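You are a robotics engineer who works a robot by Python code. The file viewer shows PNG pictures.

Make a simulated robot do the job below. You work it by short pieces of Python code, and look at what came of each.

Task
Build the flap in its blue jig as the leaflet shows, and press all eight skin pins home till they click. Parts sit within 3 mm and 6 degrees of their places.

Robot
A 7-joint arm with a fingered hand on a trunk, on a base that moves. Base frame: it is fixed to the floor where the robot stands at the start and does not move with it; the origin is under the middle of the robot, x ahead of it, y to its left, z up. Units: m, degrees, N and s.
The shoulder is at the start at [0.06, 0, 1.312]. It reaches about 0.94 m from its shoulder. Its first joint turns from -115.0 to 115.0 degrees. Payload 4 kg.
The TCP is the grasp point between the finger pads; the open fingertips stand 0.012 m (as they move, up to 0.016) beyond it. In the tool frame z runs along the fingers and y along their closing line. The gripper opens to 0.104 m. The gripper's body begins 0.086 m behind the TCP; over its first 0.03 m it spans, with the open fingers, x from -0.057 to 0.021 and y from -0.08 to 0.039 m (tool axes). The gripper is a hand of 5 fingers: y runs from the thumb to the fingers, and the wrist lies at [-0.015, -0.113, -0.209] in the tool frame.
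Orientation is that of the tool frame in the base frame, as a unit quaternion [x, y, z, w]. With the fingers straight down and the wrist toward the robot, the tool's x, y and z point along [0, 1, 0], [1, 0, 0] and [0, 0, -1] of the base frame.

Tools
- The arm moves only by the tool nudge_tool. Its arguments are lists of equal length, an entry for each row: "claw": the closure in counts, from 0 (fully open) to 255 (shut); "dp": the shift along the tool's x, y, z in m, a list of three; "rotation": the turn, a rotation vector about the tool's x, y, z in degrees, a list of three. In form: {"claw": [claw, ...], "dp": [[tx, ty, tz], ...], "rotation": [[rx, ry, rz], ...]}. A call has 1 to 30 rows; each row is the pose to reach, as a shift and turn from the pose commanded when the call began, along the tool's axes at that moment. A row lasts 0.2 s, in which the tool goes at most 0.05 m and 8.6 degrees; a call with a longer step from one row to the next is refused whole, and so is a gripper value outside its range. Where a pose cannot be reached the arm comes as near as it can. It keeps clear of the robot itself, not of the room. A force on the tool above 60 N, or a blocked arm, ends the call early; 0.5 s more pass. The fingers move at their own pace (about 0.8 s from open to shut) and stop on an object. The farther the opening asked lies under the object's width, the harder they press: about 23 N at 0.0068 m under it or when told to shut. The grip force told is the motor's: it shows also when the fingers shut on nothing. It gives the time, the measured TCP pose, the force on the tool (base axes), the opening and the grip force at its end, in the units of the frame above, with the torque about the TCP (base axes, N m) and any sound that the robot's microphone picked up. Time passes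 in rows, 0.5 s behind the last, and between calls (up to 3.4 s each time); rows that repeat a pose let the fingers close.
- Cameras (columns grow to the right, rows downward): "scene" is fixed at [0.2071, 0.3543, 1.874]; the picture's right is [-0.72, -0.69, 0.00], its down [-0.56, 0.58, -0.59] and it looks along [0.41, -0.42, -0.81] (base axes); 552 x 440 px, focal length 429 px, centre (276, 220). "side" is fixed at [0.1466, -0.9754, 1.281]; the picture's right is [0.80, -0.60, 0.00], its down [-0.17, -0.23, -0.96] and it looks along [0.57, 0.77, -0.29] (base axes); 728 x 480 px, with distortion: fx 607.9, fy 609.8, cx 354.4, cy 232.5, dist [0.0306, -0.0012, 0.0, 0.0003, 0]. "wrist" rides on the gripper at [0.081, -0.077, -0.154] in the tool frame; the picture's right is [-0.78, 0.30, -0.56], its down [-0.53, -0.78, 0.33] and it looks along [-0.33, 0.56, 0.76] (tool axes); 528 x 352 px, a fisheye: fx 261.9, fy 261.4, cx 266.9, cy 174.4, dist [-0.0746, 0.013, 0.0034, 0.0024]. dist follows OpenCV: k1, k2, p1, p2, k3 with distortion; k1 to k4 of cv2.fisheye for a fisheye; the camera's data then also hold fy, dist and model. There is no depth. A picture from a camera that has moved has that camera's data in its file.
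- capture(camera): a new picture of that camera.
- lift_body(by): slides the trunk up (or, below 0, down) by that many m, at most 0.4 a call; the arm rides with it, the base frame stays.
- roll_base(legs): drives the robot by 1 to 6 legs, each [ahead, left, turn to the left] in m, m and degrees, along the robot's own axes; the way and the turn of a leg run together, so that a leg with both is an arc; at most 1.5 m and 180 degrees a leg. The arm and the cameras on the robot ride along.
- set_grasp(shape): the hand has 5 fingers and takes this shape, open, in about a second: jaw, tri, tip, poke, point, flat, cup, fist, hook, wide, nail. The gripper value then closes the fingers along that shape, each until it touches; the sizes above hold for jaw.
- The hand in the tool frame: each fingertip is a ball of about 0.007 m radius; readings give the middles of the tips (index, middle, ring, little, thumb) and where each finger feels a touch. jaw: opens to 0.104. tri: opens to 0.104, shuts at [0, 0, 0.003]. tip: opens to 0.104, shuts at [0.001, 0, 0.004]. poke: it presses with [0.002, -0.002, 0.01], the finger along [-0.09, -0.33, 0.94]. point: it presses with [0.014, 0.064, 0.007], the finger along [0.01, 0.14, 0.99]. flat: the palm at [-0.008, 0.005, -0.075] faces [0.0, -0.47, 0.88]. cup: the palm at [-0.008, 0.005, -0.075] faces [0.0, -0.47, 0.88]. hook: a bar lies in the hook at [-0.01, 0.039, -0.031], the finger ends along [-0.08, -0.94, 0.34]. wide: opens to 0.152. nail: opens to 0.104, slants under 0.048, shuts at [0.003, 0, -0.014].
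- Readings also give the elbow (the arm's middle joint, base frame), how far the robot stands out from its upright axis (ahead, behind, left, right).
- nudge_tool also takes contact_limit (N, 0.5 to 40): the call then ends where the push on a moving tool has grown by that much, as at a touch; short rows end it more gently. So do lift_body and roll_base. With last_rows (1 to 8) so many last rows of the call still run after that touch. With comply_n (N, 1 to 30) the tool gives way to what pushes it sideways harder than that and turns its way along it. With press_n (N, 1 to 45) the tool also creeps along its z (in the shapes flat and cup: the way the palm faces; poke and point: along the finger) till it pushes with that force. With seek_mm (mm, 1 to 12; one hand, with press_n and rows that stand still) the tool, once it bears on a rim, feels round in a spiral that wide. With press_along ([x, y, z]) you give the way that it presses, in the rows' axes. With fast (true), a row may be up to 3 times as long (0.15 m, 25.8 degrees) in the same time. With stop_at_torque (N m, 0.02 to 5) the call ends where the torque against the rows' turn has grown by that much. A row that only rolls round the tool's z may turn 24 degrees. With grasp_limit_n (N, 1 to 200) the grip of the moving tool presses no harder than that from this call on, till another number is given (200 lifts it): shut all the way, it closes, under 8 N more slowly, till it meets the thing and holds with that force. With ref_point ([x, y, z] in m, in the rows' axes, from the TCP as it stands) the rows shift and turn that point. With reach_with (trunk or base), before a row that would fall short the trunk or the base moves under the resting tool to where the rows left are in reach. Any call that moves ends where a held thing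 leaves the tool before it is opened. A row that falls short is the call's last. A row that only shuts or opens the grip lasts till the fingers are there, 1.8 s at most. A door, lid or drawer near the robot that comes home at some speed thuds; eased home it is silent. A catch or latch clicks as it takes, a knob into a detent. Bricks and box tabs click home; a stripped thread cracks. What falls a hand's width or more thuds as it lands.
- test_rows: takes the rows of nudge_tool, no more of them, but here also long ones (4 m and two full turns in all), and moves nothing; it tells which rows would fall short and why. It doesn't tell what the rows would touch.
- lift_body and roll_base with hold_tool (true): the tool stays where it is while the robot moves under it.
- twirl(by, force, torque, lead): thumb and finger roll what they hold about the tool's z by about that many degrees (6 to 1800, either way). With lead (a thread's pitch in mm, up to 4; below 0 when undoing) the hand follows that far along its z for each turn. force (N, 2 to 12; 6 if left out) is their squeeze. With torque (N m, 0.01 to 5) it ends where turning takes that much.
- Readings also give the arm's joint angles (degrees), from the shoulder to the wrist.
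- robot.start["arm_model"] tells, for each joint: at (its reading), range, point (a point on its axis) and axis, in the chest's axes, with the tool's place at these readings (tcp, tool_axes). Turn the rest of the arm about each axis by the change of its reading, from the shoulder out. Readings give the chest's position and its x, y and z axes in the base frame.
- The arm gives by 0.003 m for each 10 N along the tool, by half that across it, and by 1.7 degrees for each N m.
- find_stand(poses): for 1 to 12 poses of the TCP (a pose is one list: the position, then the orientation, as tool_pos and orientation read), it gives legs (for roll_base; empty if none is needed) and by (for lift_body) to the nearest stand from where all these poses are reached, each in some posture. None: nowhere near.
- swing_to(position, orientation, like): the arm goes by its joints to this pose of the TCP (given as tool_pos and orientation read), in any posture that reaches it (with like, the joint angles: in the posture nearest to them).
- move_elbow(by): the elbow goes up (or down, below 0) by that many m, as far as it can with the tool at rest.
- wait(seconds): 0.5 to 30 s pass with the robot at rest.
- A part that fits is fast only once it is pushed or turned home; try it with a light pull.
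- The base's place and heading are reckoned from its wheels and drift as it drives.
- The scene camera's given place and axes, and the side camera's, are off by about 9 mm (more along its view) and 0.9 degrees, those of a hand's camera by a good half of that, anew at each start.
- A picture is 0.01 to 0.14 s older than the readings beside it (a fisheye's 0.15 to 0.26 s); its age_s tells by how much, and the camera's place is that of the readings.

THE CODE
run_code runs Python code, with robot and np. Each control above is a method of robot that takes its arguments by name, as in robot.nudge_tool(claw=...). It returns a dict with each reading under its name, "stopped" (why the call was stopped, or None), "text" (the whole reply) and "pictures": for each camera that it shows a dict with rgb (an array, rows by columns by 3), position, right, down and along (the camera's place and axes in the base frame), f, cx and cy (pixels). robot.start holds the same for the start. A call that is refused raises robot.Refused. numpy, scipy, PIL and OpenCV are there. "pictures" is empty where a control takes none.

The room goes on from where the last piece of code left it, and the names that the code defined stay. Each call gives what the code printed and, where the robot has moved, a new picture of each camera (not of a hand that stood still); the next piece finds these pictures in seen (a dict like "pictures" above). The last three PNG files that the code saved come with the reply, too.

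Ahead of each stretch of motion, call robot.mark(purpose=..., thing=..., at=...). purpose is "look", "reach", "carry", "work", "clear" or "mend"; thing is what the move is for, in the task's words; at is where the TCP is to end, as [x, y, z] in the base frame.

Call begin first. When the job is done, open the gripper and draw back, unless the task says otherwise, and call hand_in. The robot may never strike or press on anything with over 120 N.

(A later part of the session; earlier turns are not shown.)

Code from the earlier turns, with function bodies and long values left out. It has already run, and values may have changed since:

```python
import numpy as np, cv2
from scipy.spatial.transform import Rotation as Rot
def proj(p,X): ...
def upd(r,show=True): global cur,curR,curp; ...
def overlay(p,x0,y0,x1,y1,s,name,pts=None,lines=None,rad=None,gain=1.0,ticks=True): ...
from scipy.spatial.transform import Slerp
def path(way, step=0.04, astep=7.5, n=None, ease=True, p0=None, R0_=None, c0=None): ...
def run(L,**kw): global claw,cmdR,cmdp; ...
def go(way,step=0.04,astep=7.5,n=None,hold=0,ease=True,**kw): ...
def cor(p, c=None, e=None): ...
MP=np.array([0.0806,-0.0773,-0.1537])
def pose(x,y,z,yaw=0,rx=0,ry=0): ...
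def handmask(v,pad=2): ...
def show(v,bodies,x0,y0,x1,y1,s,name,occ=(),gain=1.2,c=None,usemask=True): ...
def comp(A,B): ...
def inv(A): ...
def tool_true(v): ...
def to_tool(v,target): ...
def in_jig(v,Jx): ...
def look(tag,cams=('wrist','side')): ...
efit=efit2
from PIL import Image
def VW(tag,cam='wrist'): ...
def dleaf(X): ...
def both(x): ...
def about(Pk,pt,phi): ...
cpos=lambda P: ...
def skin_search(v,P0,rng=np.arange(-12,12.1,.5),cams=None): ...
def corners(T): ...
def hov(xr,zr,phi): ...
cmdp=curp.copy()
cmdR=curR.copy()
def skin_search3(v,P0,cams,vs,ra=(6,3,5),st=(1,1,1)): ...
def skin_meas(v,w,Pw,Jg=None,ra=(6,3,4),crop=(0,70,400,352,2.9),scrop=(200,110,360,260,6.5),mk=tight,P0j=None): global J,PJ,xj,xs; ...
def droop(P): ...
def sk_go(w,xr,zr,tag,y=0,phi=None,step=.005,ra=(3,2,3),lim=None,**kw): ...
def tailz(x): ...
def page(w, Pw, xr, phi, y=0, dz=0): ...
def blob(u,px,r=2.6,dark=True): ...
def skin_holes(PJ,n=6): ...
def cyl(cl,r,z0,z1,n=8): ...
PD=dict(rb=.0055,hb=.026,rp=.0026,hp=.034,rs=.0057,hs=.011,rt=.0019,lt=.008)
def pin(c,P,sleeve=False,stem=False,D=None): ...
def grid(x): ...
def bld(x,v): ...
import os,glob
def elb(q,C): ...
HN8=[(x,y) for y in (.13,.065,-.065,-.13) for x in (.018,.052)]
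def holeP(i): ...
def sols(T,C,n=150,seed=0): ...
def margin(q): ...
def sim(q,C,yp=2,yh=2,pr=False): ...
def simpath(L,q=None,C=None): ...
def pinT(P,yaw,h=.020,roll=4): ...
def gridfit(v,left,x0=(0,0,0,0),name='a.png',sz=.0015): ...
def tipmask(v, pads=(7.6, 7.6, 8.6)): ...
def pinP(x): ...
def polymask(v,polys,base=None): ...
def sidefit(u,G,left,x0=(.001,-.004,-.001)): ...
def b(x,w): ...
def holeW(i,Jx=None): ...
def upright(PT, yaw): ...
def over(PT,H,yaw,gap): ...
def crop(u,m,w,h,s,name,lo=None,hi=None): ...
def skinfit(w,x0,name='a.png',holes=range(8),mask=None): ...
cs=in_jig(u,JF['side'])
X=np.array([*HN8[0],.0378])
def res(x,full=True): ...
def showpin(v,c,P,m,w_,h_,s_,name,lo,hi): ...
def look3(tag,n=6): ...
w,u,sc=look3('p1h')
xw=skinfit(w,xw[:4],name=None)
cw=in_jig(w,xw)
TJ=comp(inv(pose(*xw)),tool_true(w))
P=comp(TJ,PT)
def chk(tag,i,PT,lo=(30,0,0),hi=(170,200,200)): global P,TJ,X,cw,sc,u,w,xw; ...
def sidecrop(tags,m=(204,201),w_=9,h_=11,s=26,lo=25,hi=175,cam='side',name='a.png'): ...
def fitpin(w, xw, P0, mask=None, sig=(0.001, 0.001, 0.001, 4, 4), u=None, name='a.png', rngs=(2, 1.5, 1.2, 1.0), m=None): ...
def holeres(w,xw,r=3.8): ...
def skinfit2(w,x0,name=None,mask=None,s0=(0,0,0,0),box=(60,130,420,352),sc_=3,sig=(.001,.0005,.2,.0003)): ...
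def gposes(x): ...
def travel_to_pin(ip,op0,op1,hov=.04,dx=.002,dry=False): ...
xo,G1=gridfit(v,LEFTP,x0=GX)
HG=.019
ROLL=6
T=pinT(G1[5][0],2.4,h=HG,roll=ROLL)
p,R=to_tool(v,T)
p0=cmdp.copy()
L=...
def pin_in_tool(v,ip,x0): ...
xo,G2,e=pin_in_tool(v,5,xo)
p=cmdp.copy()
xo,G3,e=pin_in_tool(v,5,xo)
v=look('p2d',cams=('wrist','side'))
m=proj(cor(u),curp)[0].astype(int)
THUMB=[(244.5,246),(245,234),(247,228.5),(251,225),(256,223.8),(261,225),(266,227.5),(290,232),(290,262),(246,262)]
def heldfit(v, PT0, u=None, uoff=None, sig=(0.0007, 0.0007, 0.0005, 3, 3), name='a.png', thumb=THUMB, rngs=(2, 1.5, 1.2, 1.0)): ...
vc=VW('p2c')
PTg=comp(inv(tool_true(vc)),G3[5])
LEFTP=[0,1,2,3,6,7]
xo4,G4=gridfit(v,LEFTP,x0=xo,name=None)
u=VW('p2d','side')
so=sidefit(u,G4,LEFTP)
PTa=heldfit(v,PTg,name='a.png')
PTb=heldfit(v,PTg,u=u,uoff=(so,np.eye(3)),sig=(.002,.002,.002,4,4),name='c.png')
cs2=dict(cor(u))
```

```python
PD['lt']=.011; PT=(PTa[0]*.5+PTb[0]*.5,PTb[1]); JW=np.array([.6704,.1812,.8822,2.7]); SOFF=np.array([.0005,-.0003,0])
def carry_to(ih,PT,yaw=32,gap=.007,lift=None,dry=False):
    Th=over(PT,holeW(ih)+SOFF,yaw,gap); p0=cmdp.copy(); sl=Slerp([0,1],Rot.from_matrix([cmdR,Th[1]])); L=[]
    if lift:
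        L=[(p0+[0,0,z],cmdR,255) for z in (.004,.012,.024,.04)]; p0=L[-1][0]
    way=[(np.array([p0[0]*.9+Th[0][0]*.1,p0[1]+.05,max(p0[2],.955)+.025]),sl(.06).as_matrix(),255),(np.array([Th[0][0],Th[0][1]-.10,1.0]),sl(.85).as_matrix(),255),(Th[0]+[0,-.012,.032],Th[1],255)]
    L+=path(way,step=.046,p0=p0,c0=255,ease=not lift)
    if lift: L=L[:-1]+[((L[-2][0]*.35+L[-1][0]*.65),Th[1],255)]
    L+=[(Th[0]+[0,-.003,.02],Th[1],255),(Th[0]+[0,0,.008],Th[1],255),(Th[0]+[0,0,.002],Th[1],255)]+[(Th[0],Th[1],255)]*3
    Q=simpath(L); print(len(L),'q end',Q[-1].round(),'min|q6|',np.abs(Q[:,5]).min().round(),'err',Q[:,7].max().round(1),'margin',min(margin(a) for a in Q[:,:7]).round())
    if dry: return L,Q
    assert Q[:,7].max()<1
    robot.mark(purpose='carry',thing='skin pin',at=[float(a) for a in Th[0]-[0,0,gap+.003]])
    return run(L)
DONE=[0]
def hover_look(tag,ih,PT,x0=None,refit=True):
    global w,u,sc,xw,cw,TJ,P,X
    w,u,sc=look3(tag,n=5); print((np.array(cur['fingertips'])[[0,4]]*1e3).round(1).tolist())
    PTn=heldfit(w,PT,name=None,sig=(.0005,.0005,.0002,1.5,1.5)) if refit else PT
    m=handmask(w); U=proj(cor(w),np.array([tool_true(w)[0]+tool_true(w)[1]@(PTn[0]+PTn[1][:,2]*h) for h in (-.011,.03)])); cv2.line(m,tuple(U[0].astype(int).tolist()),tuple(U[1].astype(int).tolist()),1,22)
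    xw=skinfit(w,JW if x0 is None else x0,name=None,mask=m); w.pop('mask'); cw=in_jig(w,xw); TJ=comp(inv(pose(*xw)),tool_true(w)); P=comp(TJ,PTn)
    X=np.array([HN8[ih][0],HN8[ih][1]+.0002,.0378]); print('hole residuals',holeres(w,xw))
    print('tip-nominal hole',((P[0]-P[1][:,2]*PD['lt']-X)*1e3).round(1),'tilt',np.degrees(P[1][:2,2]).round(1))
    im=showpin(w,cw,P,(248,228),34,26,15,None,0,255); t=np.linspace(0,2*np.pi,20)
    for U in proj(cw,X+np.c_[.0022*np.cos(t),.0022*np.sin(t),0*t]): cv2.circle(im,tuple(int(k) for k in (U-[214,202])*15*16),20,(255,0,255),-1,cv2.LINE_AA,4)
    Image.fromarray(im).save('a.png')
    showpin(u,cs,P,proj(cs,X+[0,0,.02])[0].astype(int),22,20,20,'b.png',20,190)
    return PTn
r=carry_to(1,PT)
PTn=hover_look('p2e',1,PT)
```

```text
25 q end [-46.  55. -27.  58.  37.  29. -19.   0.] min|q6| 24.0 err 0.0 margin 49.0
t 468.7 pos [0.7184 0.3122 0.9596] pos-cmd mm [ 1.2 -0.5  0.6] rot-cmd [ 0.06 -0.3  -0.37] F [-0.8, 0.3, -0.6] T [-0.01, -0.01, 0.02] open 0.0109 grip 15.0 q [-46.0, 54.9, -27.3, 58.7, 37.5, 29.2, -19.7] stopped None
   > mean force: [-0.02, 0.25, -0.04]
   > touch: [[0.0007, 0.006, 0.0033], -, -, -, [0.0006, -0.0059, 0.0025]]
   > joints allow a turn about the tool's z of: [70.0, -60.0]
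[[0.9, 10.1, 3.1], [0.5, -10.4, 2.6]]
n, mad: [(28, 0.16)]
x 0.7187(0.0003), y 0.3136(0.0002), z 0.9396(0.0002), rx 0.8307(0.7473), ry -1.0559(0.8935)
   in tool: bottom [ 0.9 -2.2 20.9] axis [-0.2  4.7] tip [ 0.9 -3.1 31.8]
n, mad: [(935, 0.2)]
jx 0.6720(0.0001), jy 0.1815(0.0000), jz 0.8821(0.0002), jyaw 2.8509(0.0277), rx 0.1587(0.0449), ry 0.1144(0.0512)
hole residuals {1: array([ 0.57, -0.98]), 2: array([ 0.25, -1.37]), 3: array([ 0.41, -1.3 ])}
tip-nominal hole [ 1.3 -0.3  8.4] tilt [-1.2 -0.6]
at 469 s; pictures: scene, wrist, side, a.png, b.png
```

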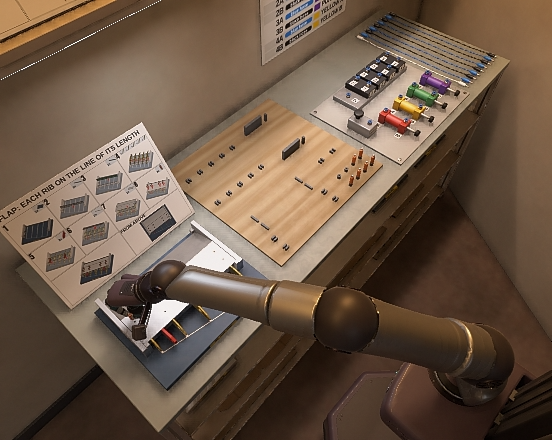

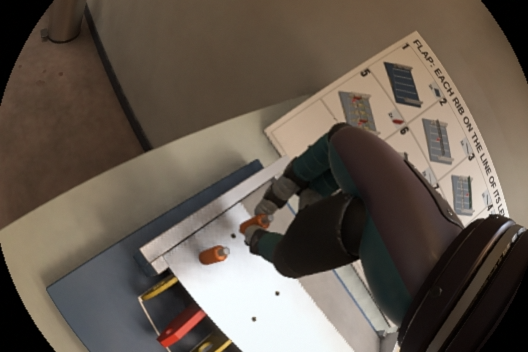

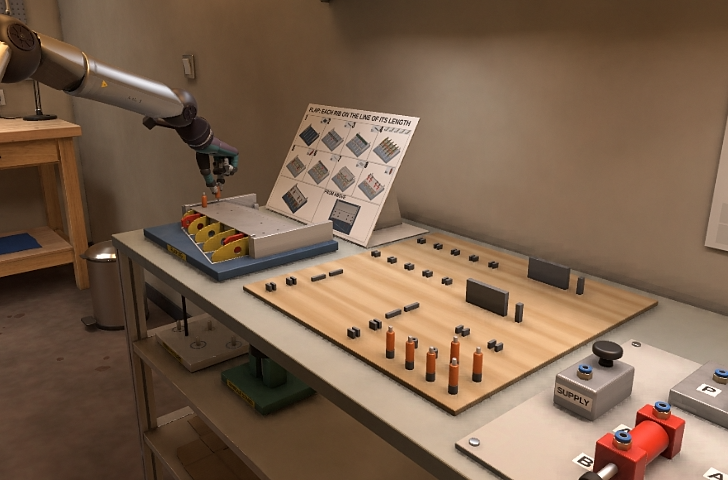

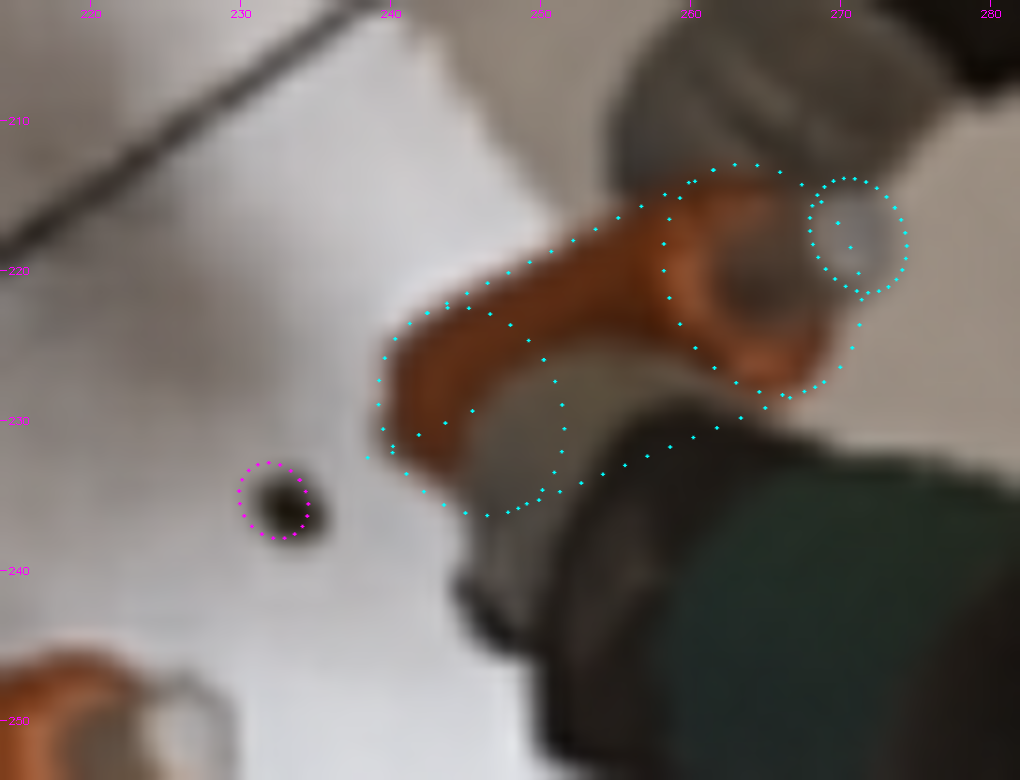

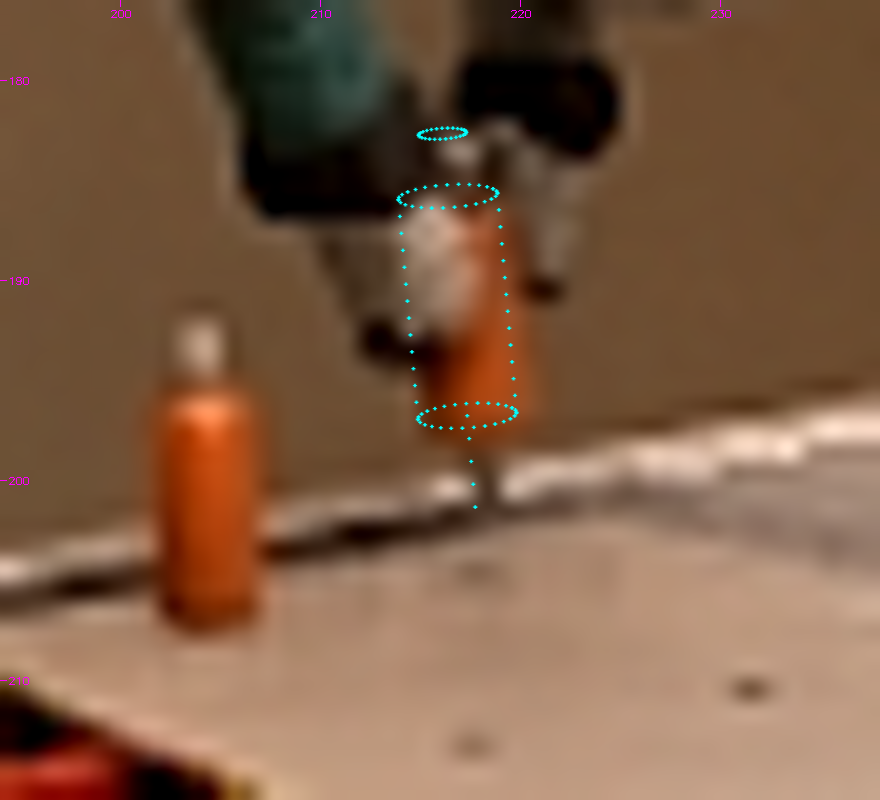

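```python
RAY=(PTn[0]-MP)/np.linalg.norm(PTn[0]-MP); TD=.0023
PT=(PTn[0]+RAY*TD,PTn[1])
def steer(PT,H,gap,tilt=True,hold=2,gain=1.):
    # H: hole in the jig frame; bring the stem tip 'gap' above it
    P=comp(TJ,PT); tip=P[0]-P[1][:,2]*PD['lt']; Rj=pose(*xw)[1]; d=Rj@(H+[0,0,gap]-tip); d[:2]*=gain
    a=Rj@P[1][:,2]; wv=np.cross(a,Rj[:,2]); dR=Rot.from_rotvec(wv if tilt else wv*0).as_matrix()
    tT=PT[0]-PT[1][:,2]*PD['lt']; R=dR@cmdR; p=cmdp+cmdR@tT+d-R@tT
    print('   steer mm',(d*1e3).round(1),'deg',np.degrees(wv).round(1))
    L=[(np.r_[p[:2],cmdp[2]*.6+p[2]*.4],R,255),(p,R,255)]+[(p,R,255)]*hold
    return run(L)
H=X+[.0005,-.001,0]
r=steer(PT,H,.002)
def sidestem(u,P,H):
    a=P[1][:,2]; U=proj(cs,np.array([P[0]-a*.002,P[0]-a*.009])); v0,v1=int(np.ceil(U[0,1])),int(U[1,1])+1; u0=int(round(U[:,0].mean()))
    print('   model stem',U.round(2).tolist(),'hole',proj(cs,H)[0].round(2),'cols from',u0-4,'rows from',v0-3); print(u['rgb'][v0-3:v1+3,u0-4:u0+5,1])
PTn=hover_look('p2f',1,PT,x0=xw[:4],refit=False); sidestem(u,P,H); print('tip-hole',((P[0]-P[1][:,2]*PD['lt']-H)*1e3).round(1))
```

```text
steer mm [-2.1 -0.5 -4.6] deg [-0.7  1.2  0. ]
t 469.5 pos [0.7171 0.3128 0.956 ] pos-cmd mm [1.3 0.2 1.6] rot-cmd [-0.08  0.14 -0.05] F [0.6, -0.5, -0.3] T [-0.01, 0.0, -0.01] open 0.0108 grip 15.0 q [-45.8, 56.0, -27.7, 57.0, 36.9, 31.6, -18.7] stopped None
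   > mean force: [0.12, -0.24, -0.27]
   > touch: [[0.0008, 0.0056, 0.003], -, -, -, [0.0007, -0.0057, 0.0022]]
   > joints allow a turn about the tool's z of: [70.0, -60.0]
[[0.9, 10.1, 3.1], [0.5, -10.4, 2.6]]
n, mad: [(935, 0.2)]
jx 0.6714(0.0001), jy 0.1820(0.0000), jz 0.8813(0.0002), jyaw 2.8290(0.0278), rx 0.1638(0.0452), ry 0.0537(0.0495)
hole residuals {2: array([ 0.23, -1.  ]), 3: array([ 0.39, -1.14])}
tip-nominal hole [ 0.  -1.5  2. ] tilt [0.3 0.1]
   model stem [[217.44, 200.43], [217.64, 203.36]] hole [217.83 204.95] cols from 214 rows from 198
[[ 70  45  55  67  72  70  74  79  81]
 [ 77  68  62  54  78  92 124 138 133]
 [ 85 110  91  50 104 129 114  90  89]
 [ 87  75  47  55  58  55  62  64  70]
 [ 36  44  52  64  78  86 101 106 109]
 [ 80  86  95  90  98 105 107 106 108]
 [102 101  97  86  88 100 108 103 106]
 [107 101 102  98  97 101 109 109 109]
 [109 101 102 104 106 104 110 112 112]]
tip-hole [-0.5 -0.5  2. ]
at 470 s; pictures: scene, wrist, side, a.png, b.png
```

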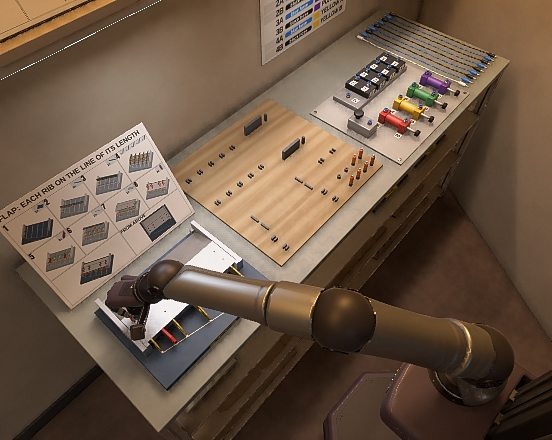

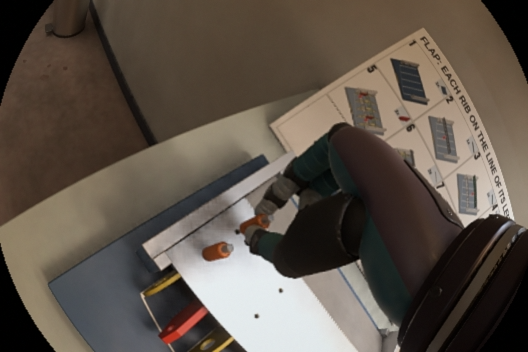

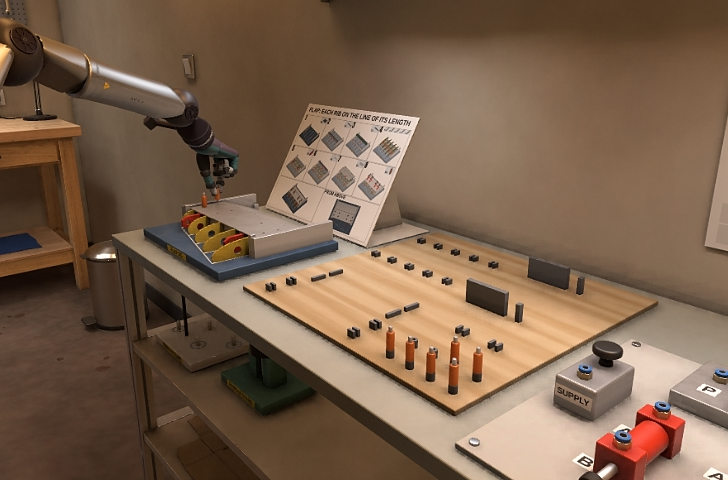

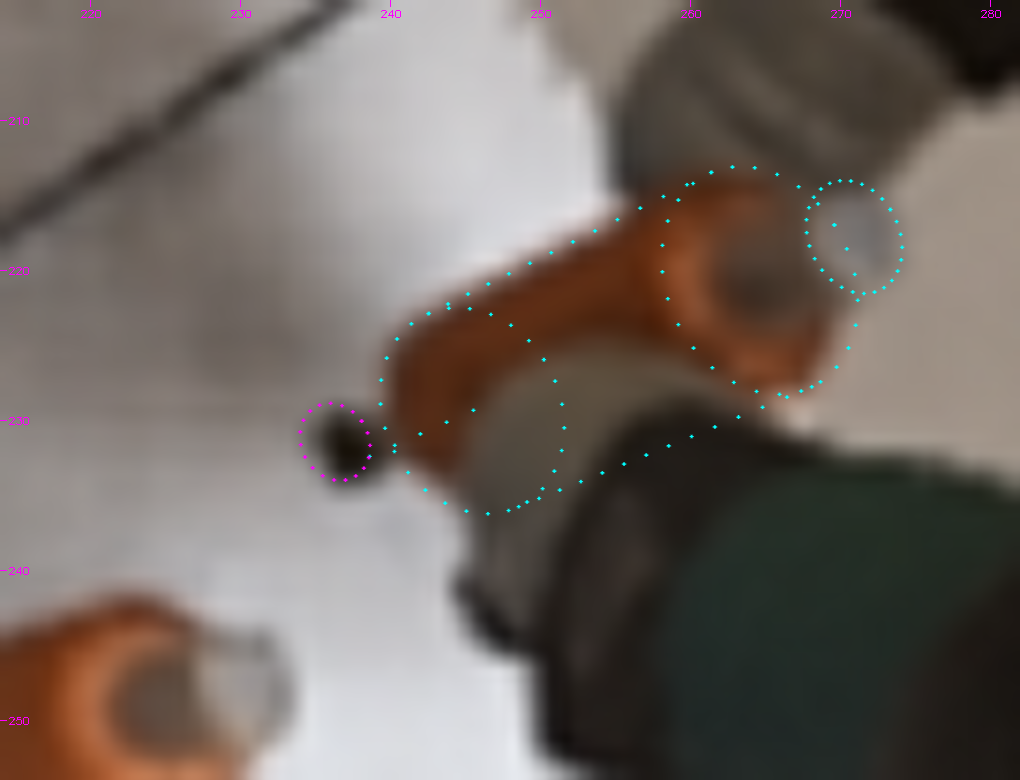

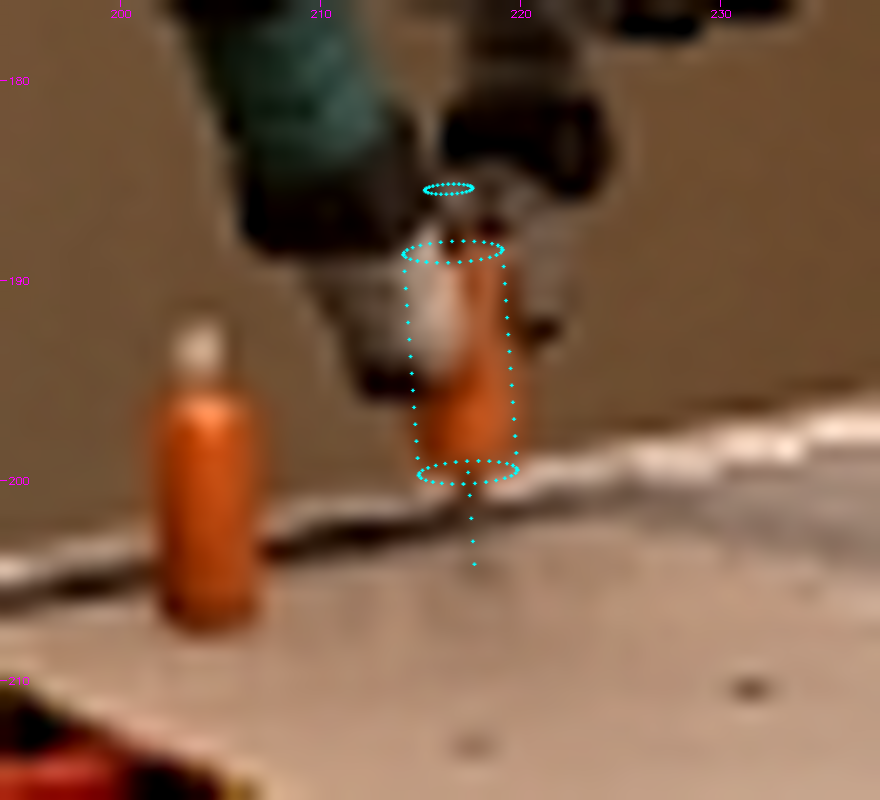

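```python
def insert(dxy,gap,back=.0008,lim=12):
    Rj=pose(*xw)[1]; p=cmdp+Rj@np.r_[dxy,0]; z0=curp[2]
    robot.mark(purpose='work',thing='skin pin',at=[float(a) for a in np.r_[p[:2],z0-gap-.011]])
    n=int(np.ceil((gap+.0065)/.002))
    r=run([(p+[0,0,-(gap+.0065)*k/n],cmdR,255) for k in np.r_[.5,np.arange(1,n+1)]],contact_limit=3.5)
    dep=z0-curp[2]-gap; print('   depth at first resistance mm',round(dep*1e3,1))
    if dep<.002 or 'snap' in r['text']: return r
    p=cmdp.copy(); D=.011-dep+.006; n=int(np.ceil(D/.0025)); bx=-back*np.r_[np.cos(np.radians(30)),np.sin(np.radians(30)),0]
    r=run([(p+bx*min(k/2,1)+[0,0,-D*k/n],cmdR,255) for k in range(1,n+1)],contact_limit=lim)
    print('   depth mm',round((z0-curp[2]-gap)*1e3,1)); return r
r=insert([.0002,.0006],.002)
PTn=hover_look('p2g',1,PT,x0=xw[:4],refit=True)
```

```text
t 471.3 pos [0.7176 0.3127 0.9492] pos-cmd mm [ 1.6 -0.5  3.3] rot-cmd [-0.03 -0.01 -0.06] F [-0.7, 0.1, 2.1] T [0.0, 0.0, 0.03] open 0.0108 grip 14.9 q [-45.7, 56.3, -27.2, 57.4, 37.1, 30.7, -19.0] stopped None
   > touch: [[0.001, 0.0066, 0.0031], -, -, -, [0.0008, -0.0054, 0.0016]]
   > joints allow a turn about the tool's z of: [70.0, -60.0]
   depth at first resistance mm 4.8
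t 472.7 pos [0.7182 0.3141 0.9403] pos-cmd mm [2.9 1.3 6.6] rot-cmd [ 0.11 -0.22 -0.06] F [0.4, -0.7, 8.8] T [0.01, 0.02, 0.04] open 0.0109 grip 15.4 q [-45.4, 57.0, -26.6, 57.6, 37.3, 29.5, -19.4] stopped None
   > touch: [[0.0017, 0.0068, 0.003], -, -, -, [0.0008, -0.0051, 0.0023]]
   > joints allow a turn about the tool's z of: [70.0, -60.0]
   > heard: snap
   depth mm 13.7
[[0.9, 10.1, 3.1], [-0.8, -10.0, 2.4]]
n, mad: [(23, 0.15)]
x 0.7165(0.0004), y 0.3141(0.0002), z 0.9162(0.0002), rx 0.3757(0.7102), ry 0.7142(1.1775)
   in tool: bottom [ 0.  -1.2 22.8] axis [-0.7  4.9] tip [ 0.2 -2.2 33.8]
n, mad: [(880, 0.3)]
jx 0.6699(0.0001), jy 0.1825(0.0000), jz 0.8790(0.0002), jyaw 2.7872(0.0292), rx 0.1700(0.0476), ry 0.3375(0.0528)
hole residuals {2: array([ 0.27, -0.14]), 3: array([ 0.07, -0.2 ])}
tip-nominal hole [  0.6  -0.9 -11.7] tilt [ 0.4 -0.2]
at 473 s; pictures: scene, wrist, side, a.png, b.png
```

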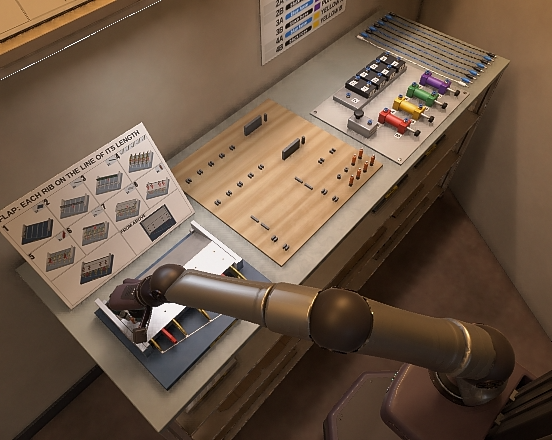

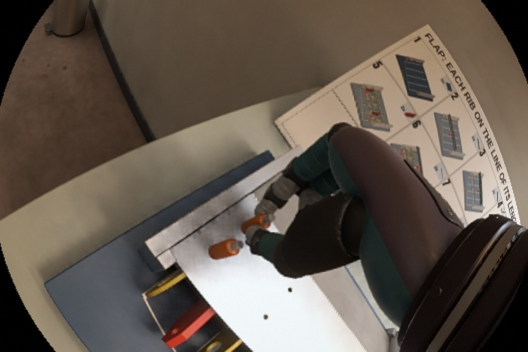

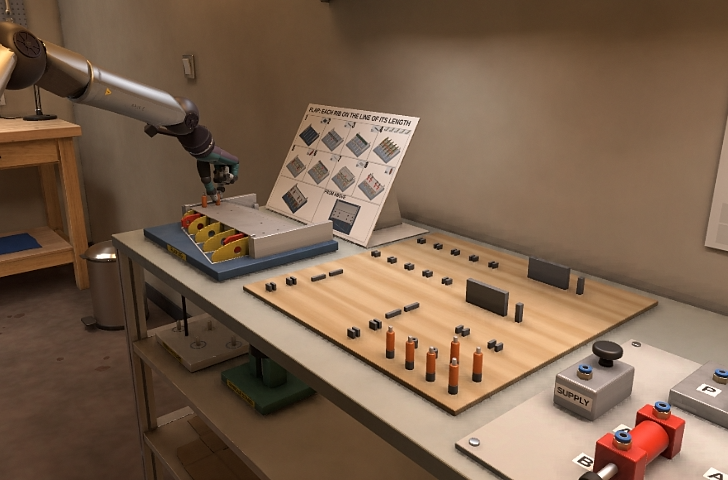

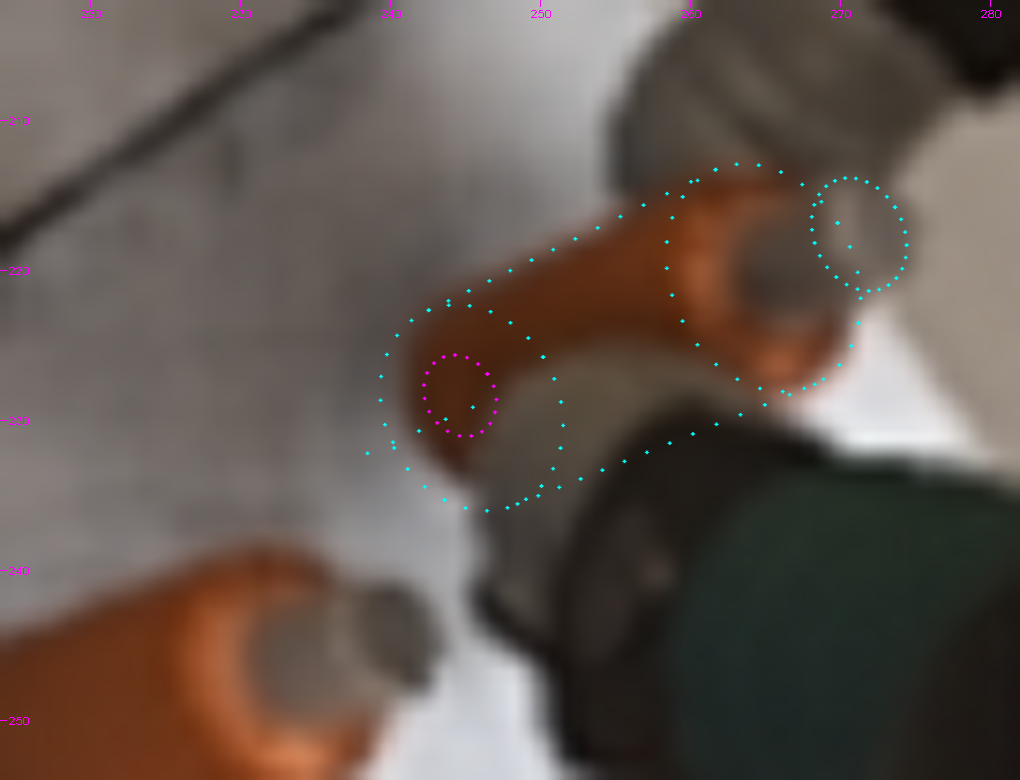

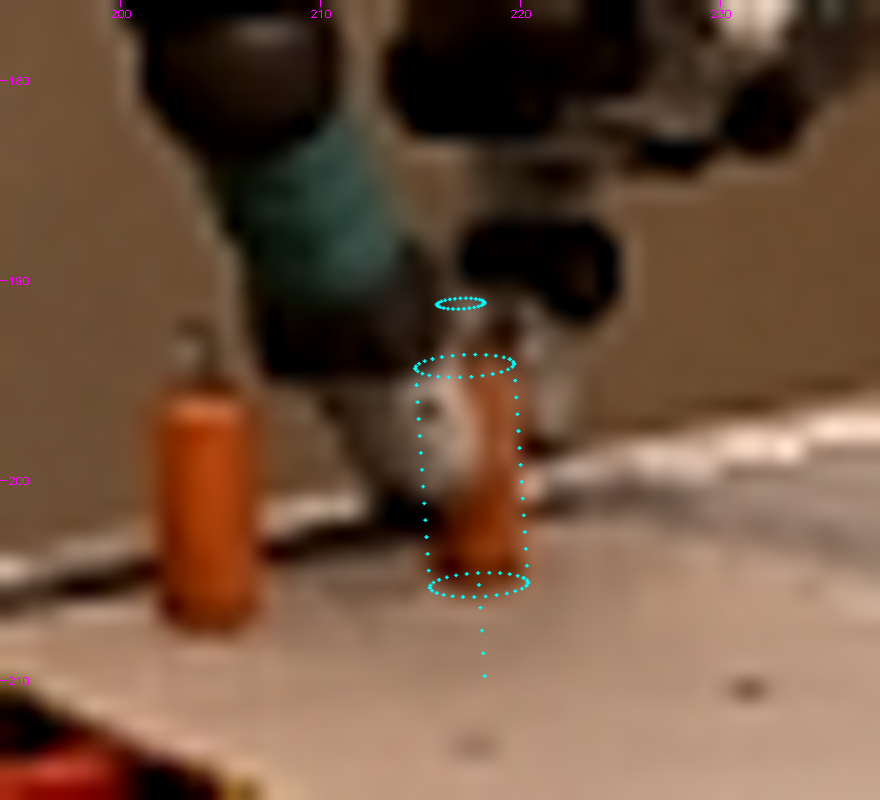

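```python
DONE=[0,1]; GX=np.array([-.0001,.0034,.0010,.35]); PY=np.array([.0006,-.0002,.003]); ROLL=5.5; PICKOFF=np.array([.0008,-.0006,.0003])
def release_and_fetch(ip,tag,op=195,pre=183):
    global v,xo,G2,e
    p0=cmdp.copy(); pz=np.r_[p0[:2]*.5+curp[:2]*.5,curp[2]]
    robot.mark(purpose='clear',thing='skin pin',at=[float(a) for a in pz+[0,0,.04]])
    L=[(np.r_[p0[:2],p0[2]*.5+pz[2]*.5],cmdR,215),(pz-[0,0,.001],cmdR,op),(pz+[0,0,.001],cmdR,op),(pz+[0,0,.008],cmdR,op),(pz+[0,0,.02],cmdR,op)]
    if ip is None: return run(L+[(pz+[0,0,.04],cmdR,op)])
    T=pinT(gposes(GX)[ip][0],2.4,h=HG,roll=ROLL); T=(T[0]+PICKOFF,T[1]); sl=Slerp([0,1],Rot.from_matrix([cmdR,T[1]]))
    way=[(pz+[0,-.004,.046],cmdR,op),(np.array([pz[0]*.85+T[0][0]*.15,pz[1]-.08,1.0]),sl(.1).as_matrix(),pre),(np.array([T[0][0],T[0][1]+.09,.98]),sl(.9).as_matrix(),pre),(T[0]+[0,.012,.05],T[1],pre)]
    L+=path(way,step=.046,p0=L[-1][0],c0=op,ease=False)
    L+=[(T[0]+[0,.002,.038],T[1],pre),(T[0]+[0,0,.026],T[1],pre),(T[0]+[0,0,.014],T[1],pre),(T[0]+[0,0,.004],T[1],pre)]+[(T[0],T[1],pre)]*3
    Q=simpath(L); print(len(L),'q end',Q[-1].round(),'min|q6|',np.abs(Q[:,5]).min().round(),'err',Q[:,7].max().round(1),'margin',min(margin(a) for a in Q[:,:7]).round())
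    assert Q[:,7].max()<1
    r=run(L[:6])
    robot.mark(purpose='reach',thing='skin pin',at=[float(a) for a in T[0]])
    r=run(L[6:])
    v=look(tag,cams=('wrist','side')); xo,G2,e=pin_in_tool(v,ip,GX); return r
r=release_and_fetch(6,'p3b')
u=VW('p3b','side'); overlay(cor(u),170,175,300,250,8,'c.png',gain=1.3);
```

```text
31 q end [ 35.  58. -16.  59.  63.  46. -81.   0.] min|q6| 26.0 err 0.0 margin 48.0
t 474.4 pos [0.7169 0.2996 0.992 ] pos-cmd mm [ 0.6 -1.   0.5] rot-cmd [-0.06  0.18 -0.07] F [-0.1, -0.4, -0.1] T [0.04, 0.04, -0.03] open 0.0249 grip 0.1 q [-45.5, 52.2, -28.5, 57.4, 34.9, 34.8, -17.4] stopped None
   > joints allow a turn about the tool's z of: [70.0, -60.0]
t 480.3 pos [ 0.6856 -0.4894  0.9039] pos-cmd mm [1.5 1.2 0.3] rot-cmd [0.2  0.32 0.12] F [0.6, 0.0, -0.7] T [0.02, 0.04, 0.01] open 0.0294 grip 0.0 q [34.7, 57.9, -15.8, 59.8, 62.5, 46.1, -80.8] stopped None
   > mean force: [0.05, -0.01, -0.13]
   > joints allow a turn about the tool's z of: [130.0, -40.0]
n, mad: [(349, 0.23)]
dx 0.0008(0.0001), dy 0.0046(0.0001), dz 0.0005(0.0002), yaw 0.2874(0.0628)
pin at tip height in tool [ 1.8 -0.3  3.2] tips [[0.3, 21.5, 4.2], [0.2, -22.2, 3.7]]
at 480 s; pictures: scene, wrist, side, a.png, b.png, c.png
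```

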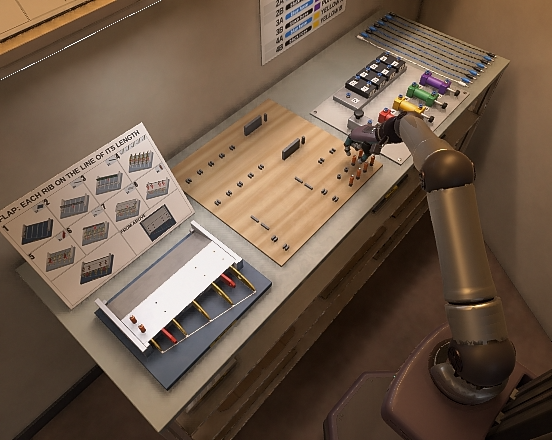

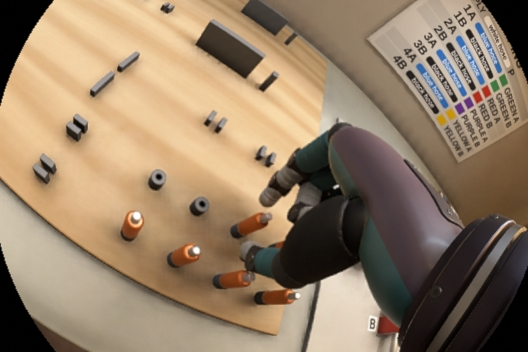

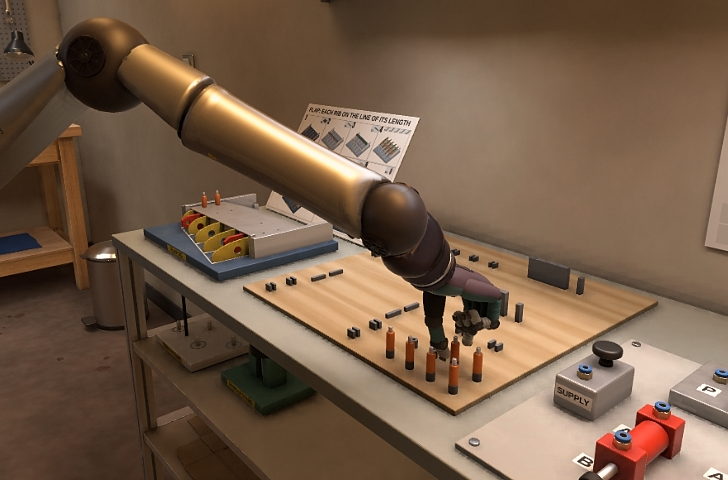

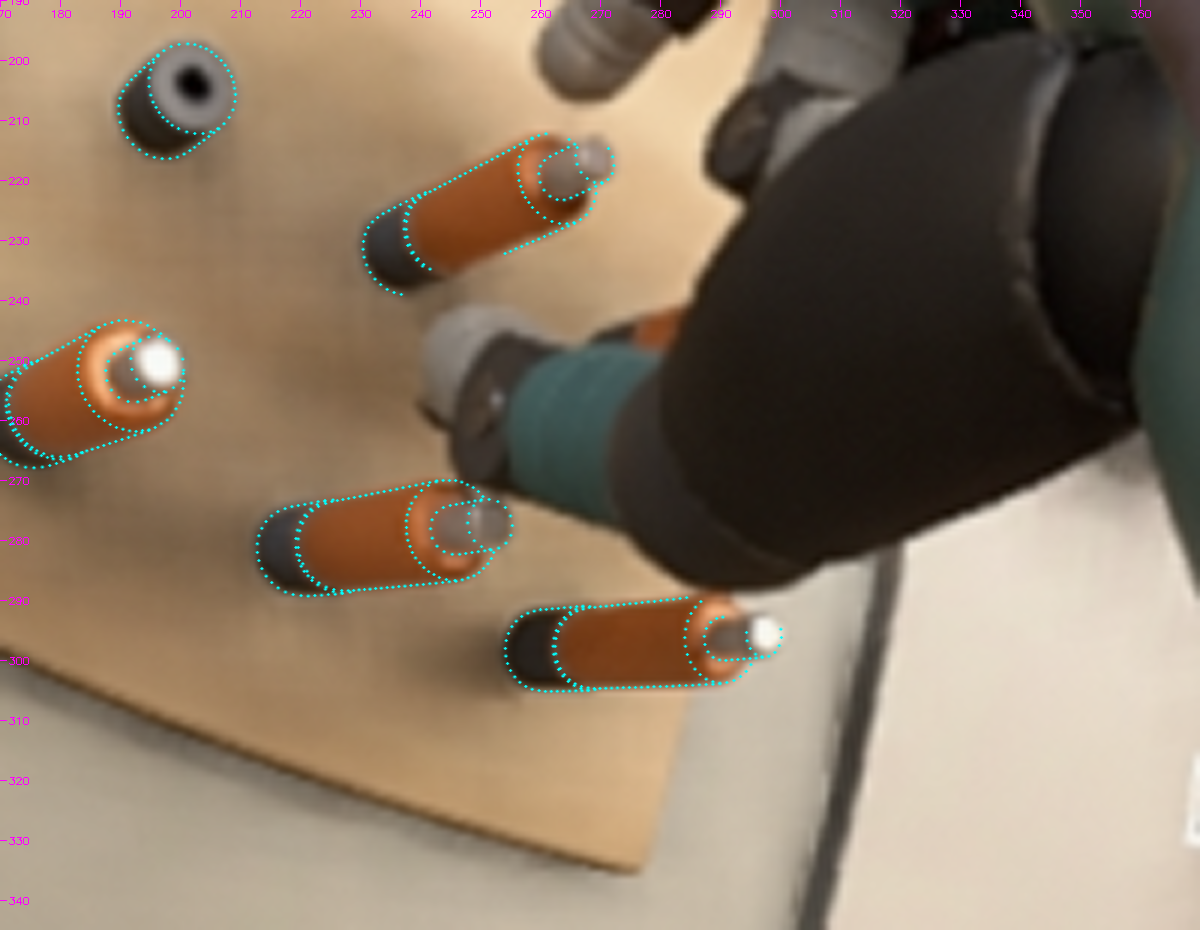

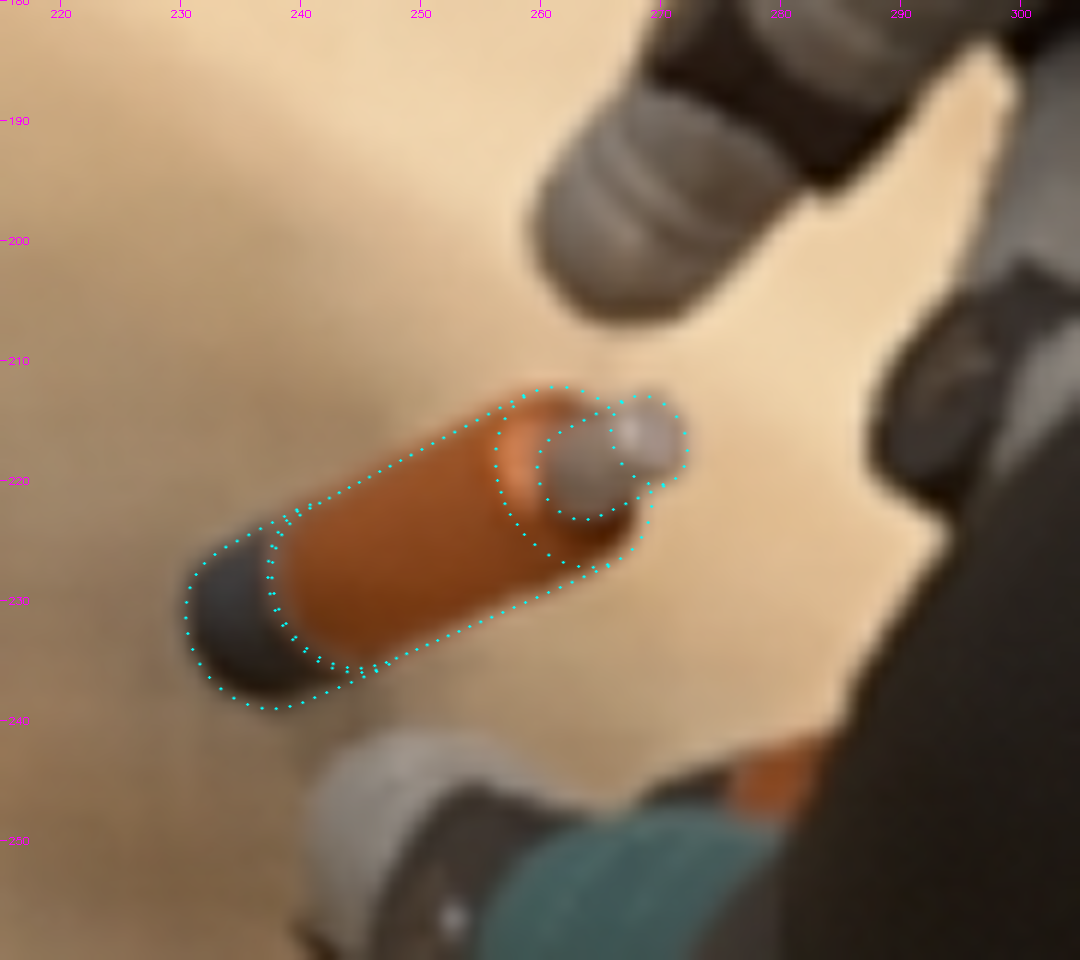

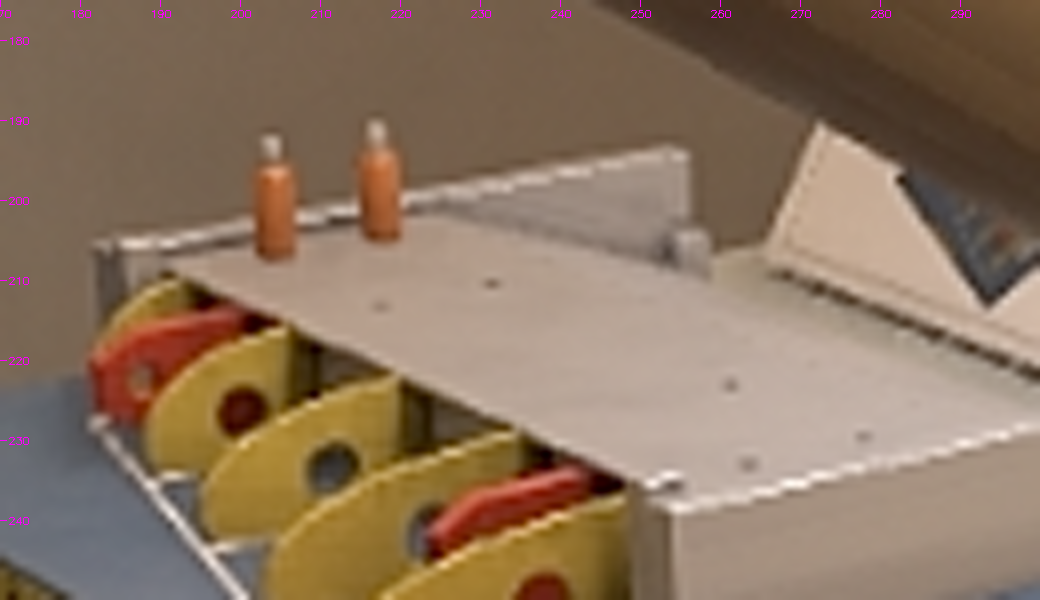

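```python
def grip_pin(ip,tag,e,lim=15):
    global v,xo,G3,PTg,LEFTP
    d=e-np.array([.0006,-.0004,.002]); p=cmdp+cmdR@d; print('   shift',(d*1e3).round(1))
    r=run([(p,cmdR,192),(p,cmdR,200),(p,cmdR,212),(p,cmdR,230),(p,cmdR,255),(p,cmdR,255)],grasp_limit_n=lim)
    v=look(tag,cams=('wrist','side')); xo,G3,e2=pin_in_tool(v,ip,xo); os.replace('b.png','c.png')
    PTg=comp(inv(tool_true(v)),G3[ip]); t=np.array(cur['fingertips'])[[0,4]]
    ok=cur['grip_force']>12 and abs(e2[0]-t[:,0].mean())<.0018 and abs(t[0,1]-t[1,1]-.021)<.003
    if ok: LEFTP=[i for i in LEFTP if i!=ip]
    PTg=(PTg[0]+RAY*TD,PTg[1]); print('   ok',ok,(PTg[0]*1e3).round(1)); return ok
SOFF=np.array([-.0006,.0002,-.0005])
if grip_pin(6,'p3c',e):
    r=carry_to(2,PTg,lift=True); PTn=hover_look('p3e',2,PTg); H=X+[.0003,-.0003,0]; sidestem(u,P,H)
```

```text
shift [1.2 0.1 1.2]
t 482.8 pos [ 0.6837 -0.4881  0.9031] pos-cmd mm [-0.6  1.3  0.6] rot-cmd [0.2  0.32 0.12] F [-0.2, -0.2, -0.3] T [-0.02, 0.0, 0.0] open 0.0106 grip 11.8 q [34.6, 57.7, -15.6, 60.4, 62.7, 45.8, -81.2] stopped None
   > mean force: [0.0, -0.02, 0.16]
   > touch: [[0.0006, 0.0042, 0.0028], -, -, -, [-0.0017, -0.0051, 0.0028]]
   > joints allow a turn about the tool's z of: [130.0, -50.0]
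n, mad: [(309, 0.2)]
dx -0.0001(0.0001), dy 0.0032(0.0001), dz 0.0015(0.0002), yaw 0.2985(0.0639)
pin at tip height in tool [-1.1 -0.3  1.7] tips [[1.2, 9.6, 2.9], [-0.6, -10.6, 2.3]]
   ok False [-2.1 -1.2 22.6]
at 483 s; pictures: scene, wrist, side, a.png, c.png
```

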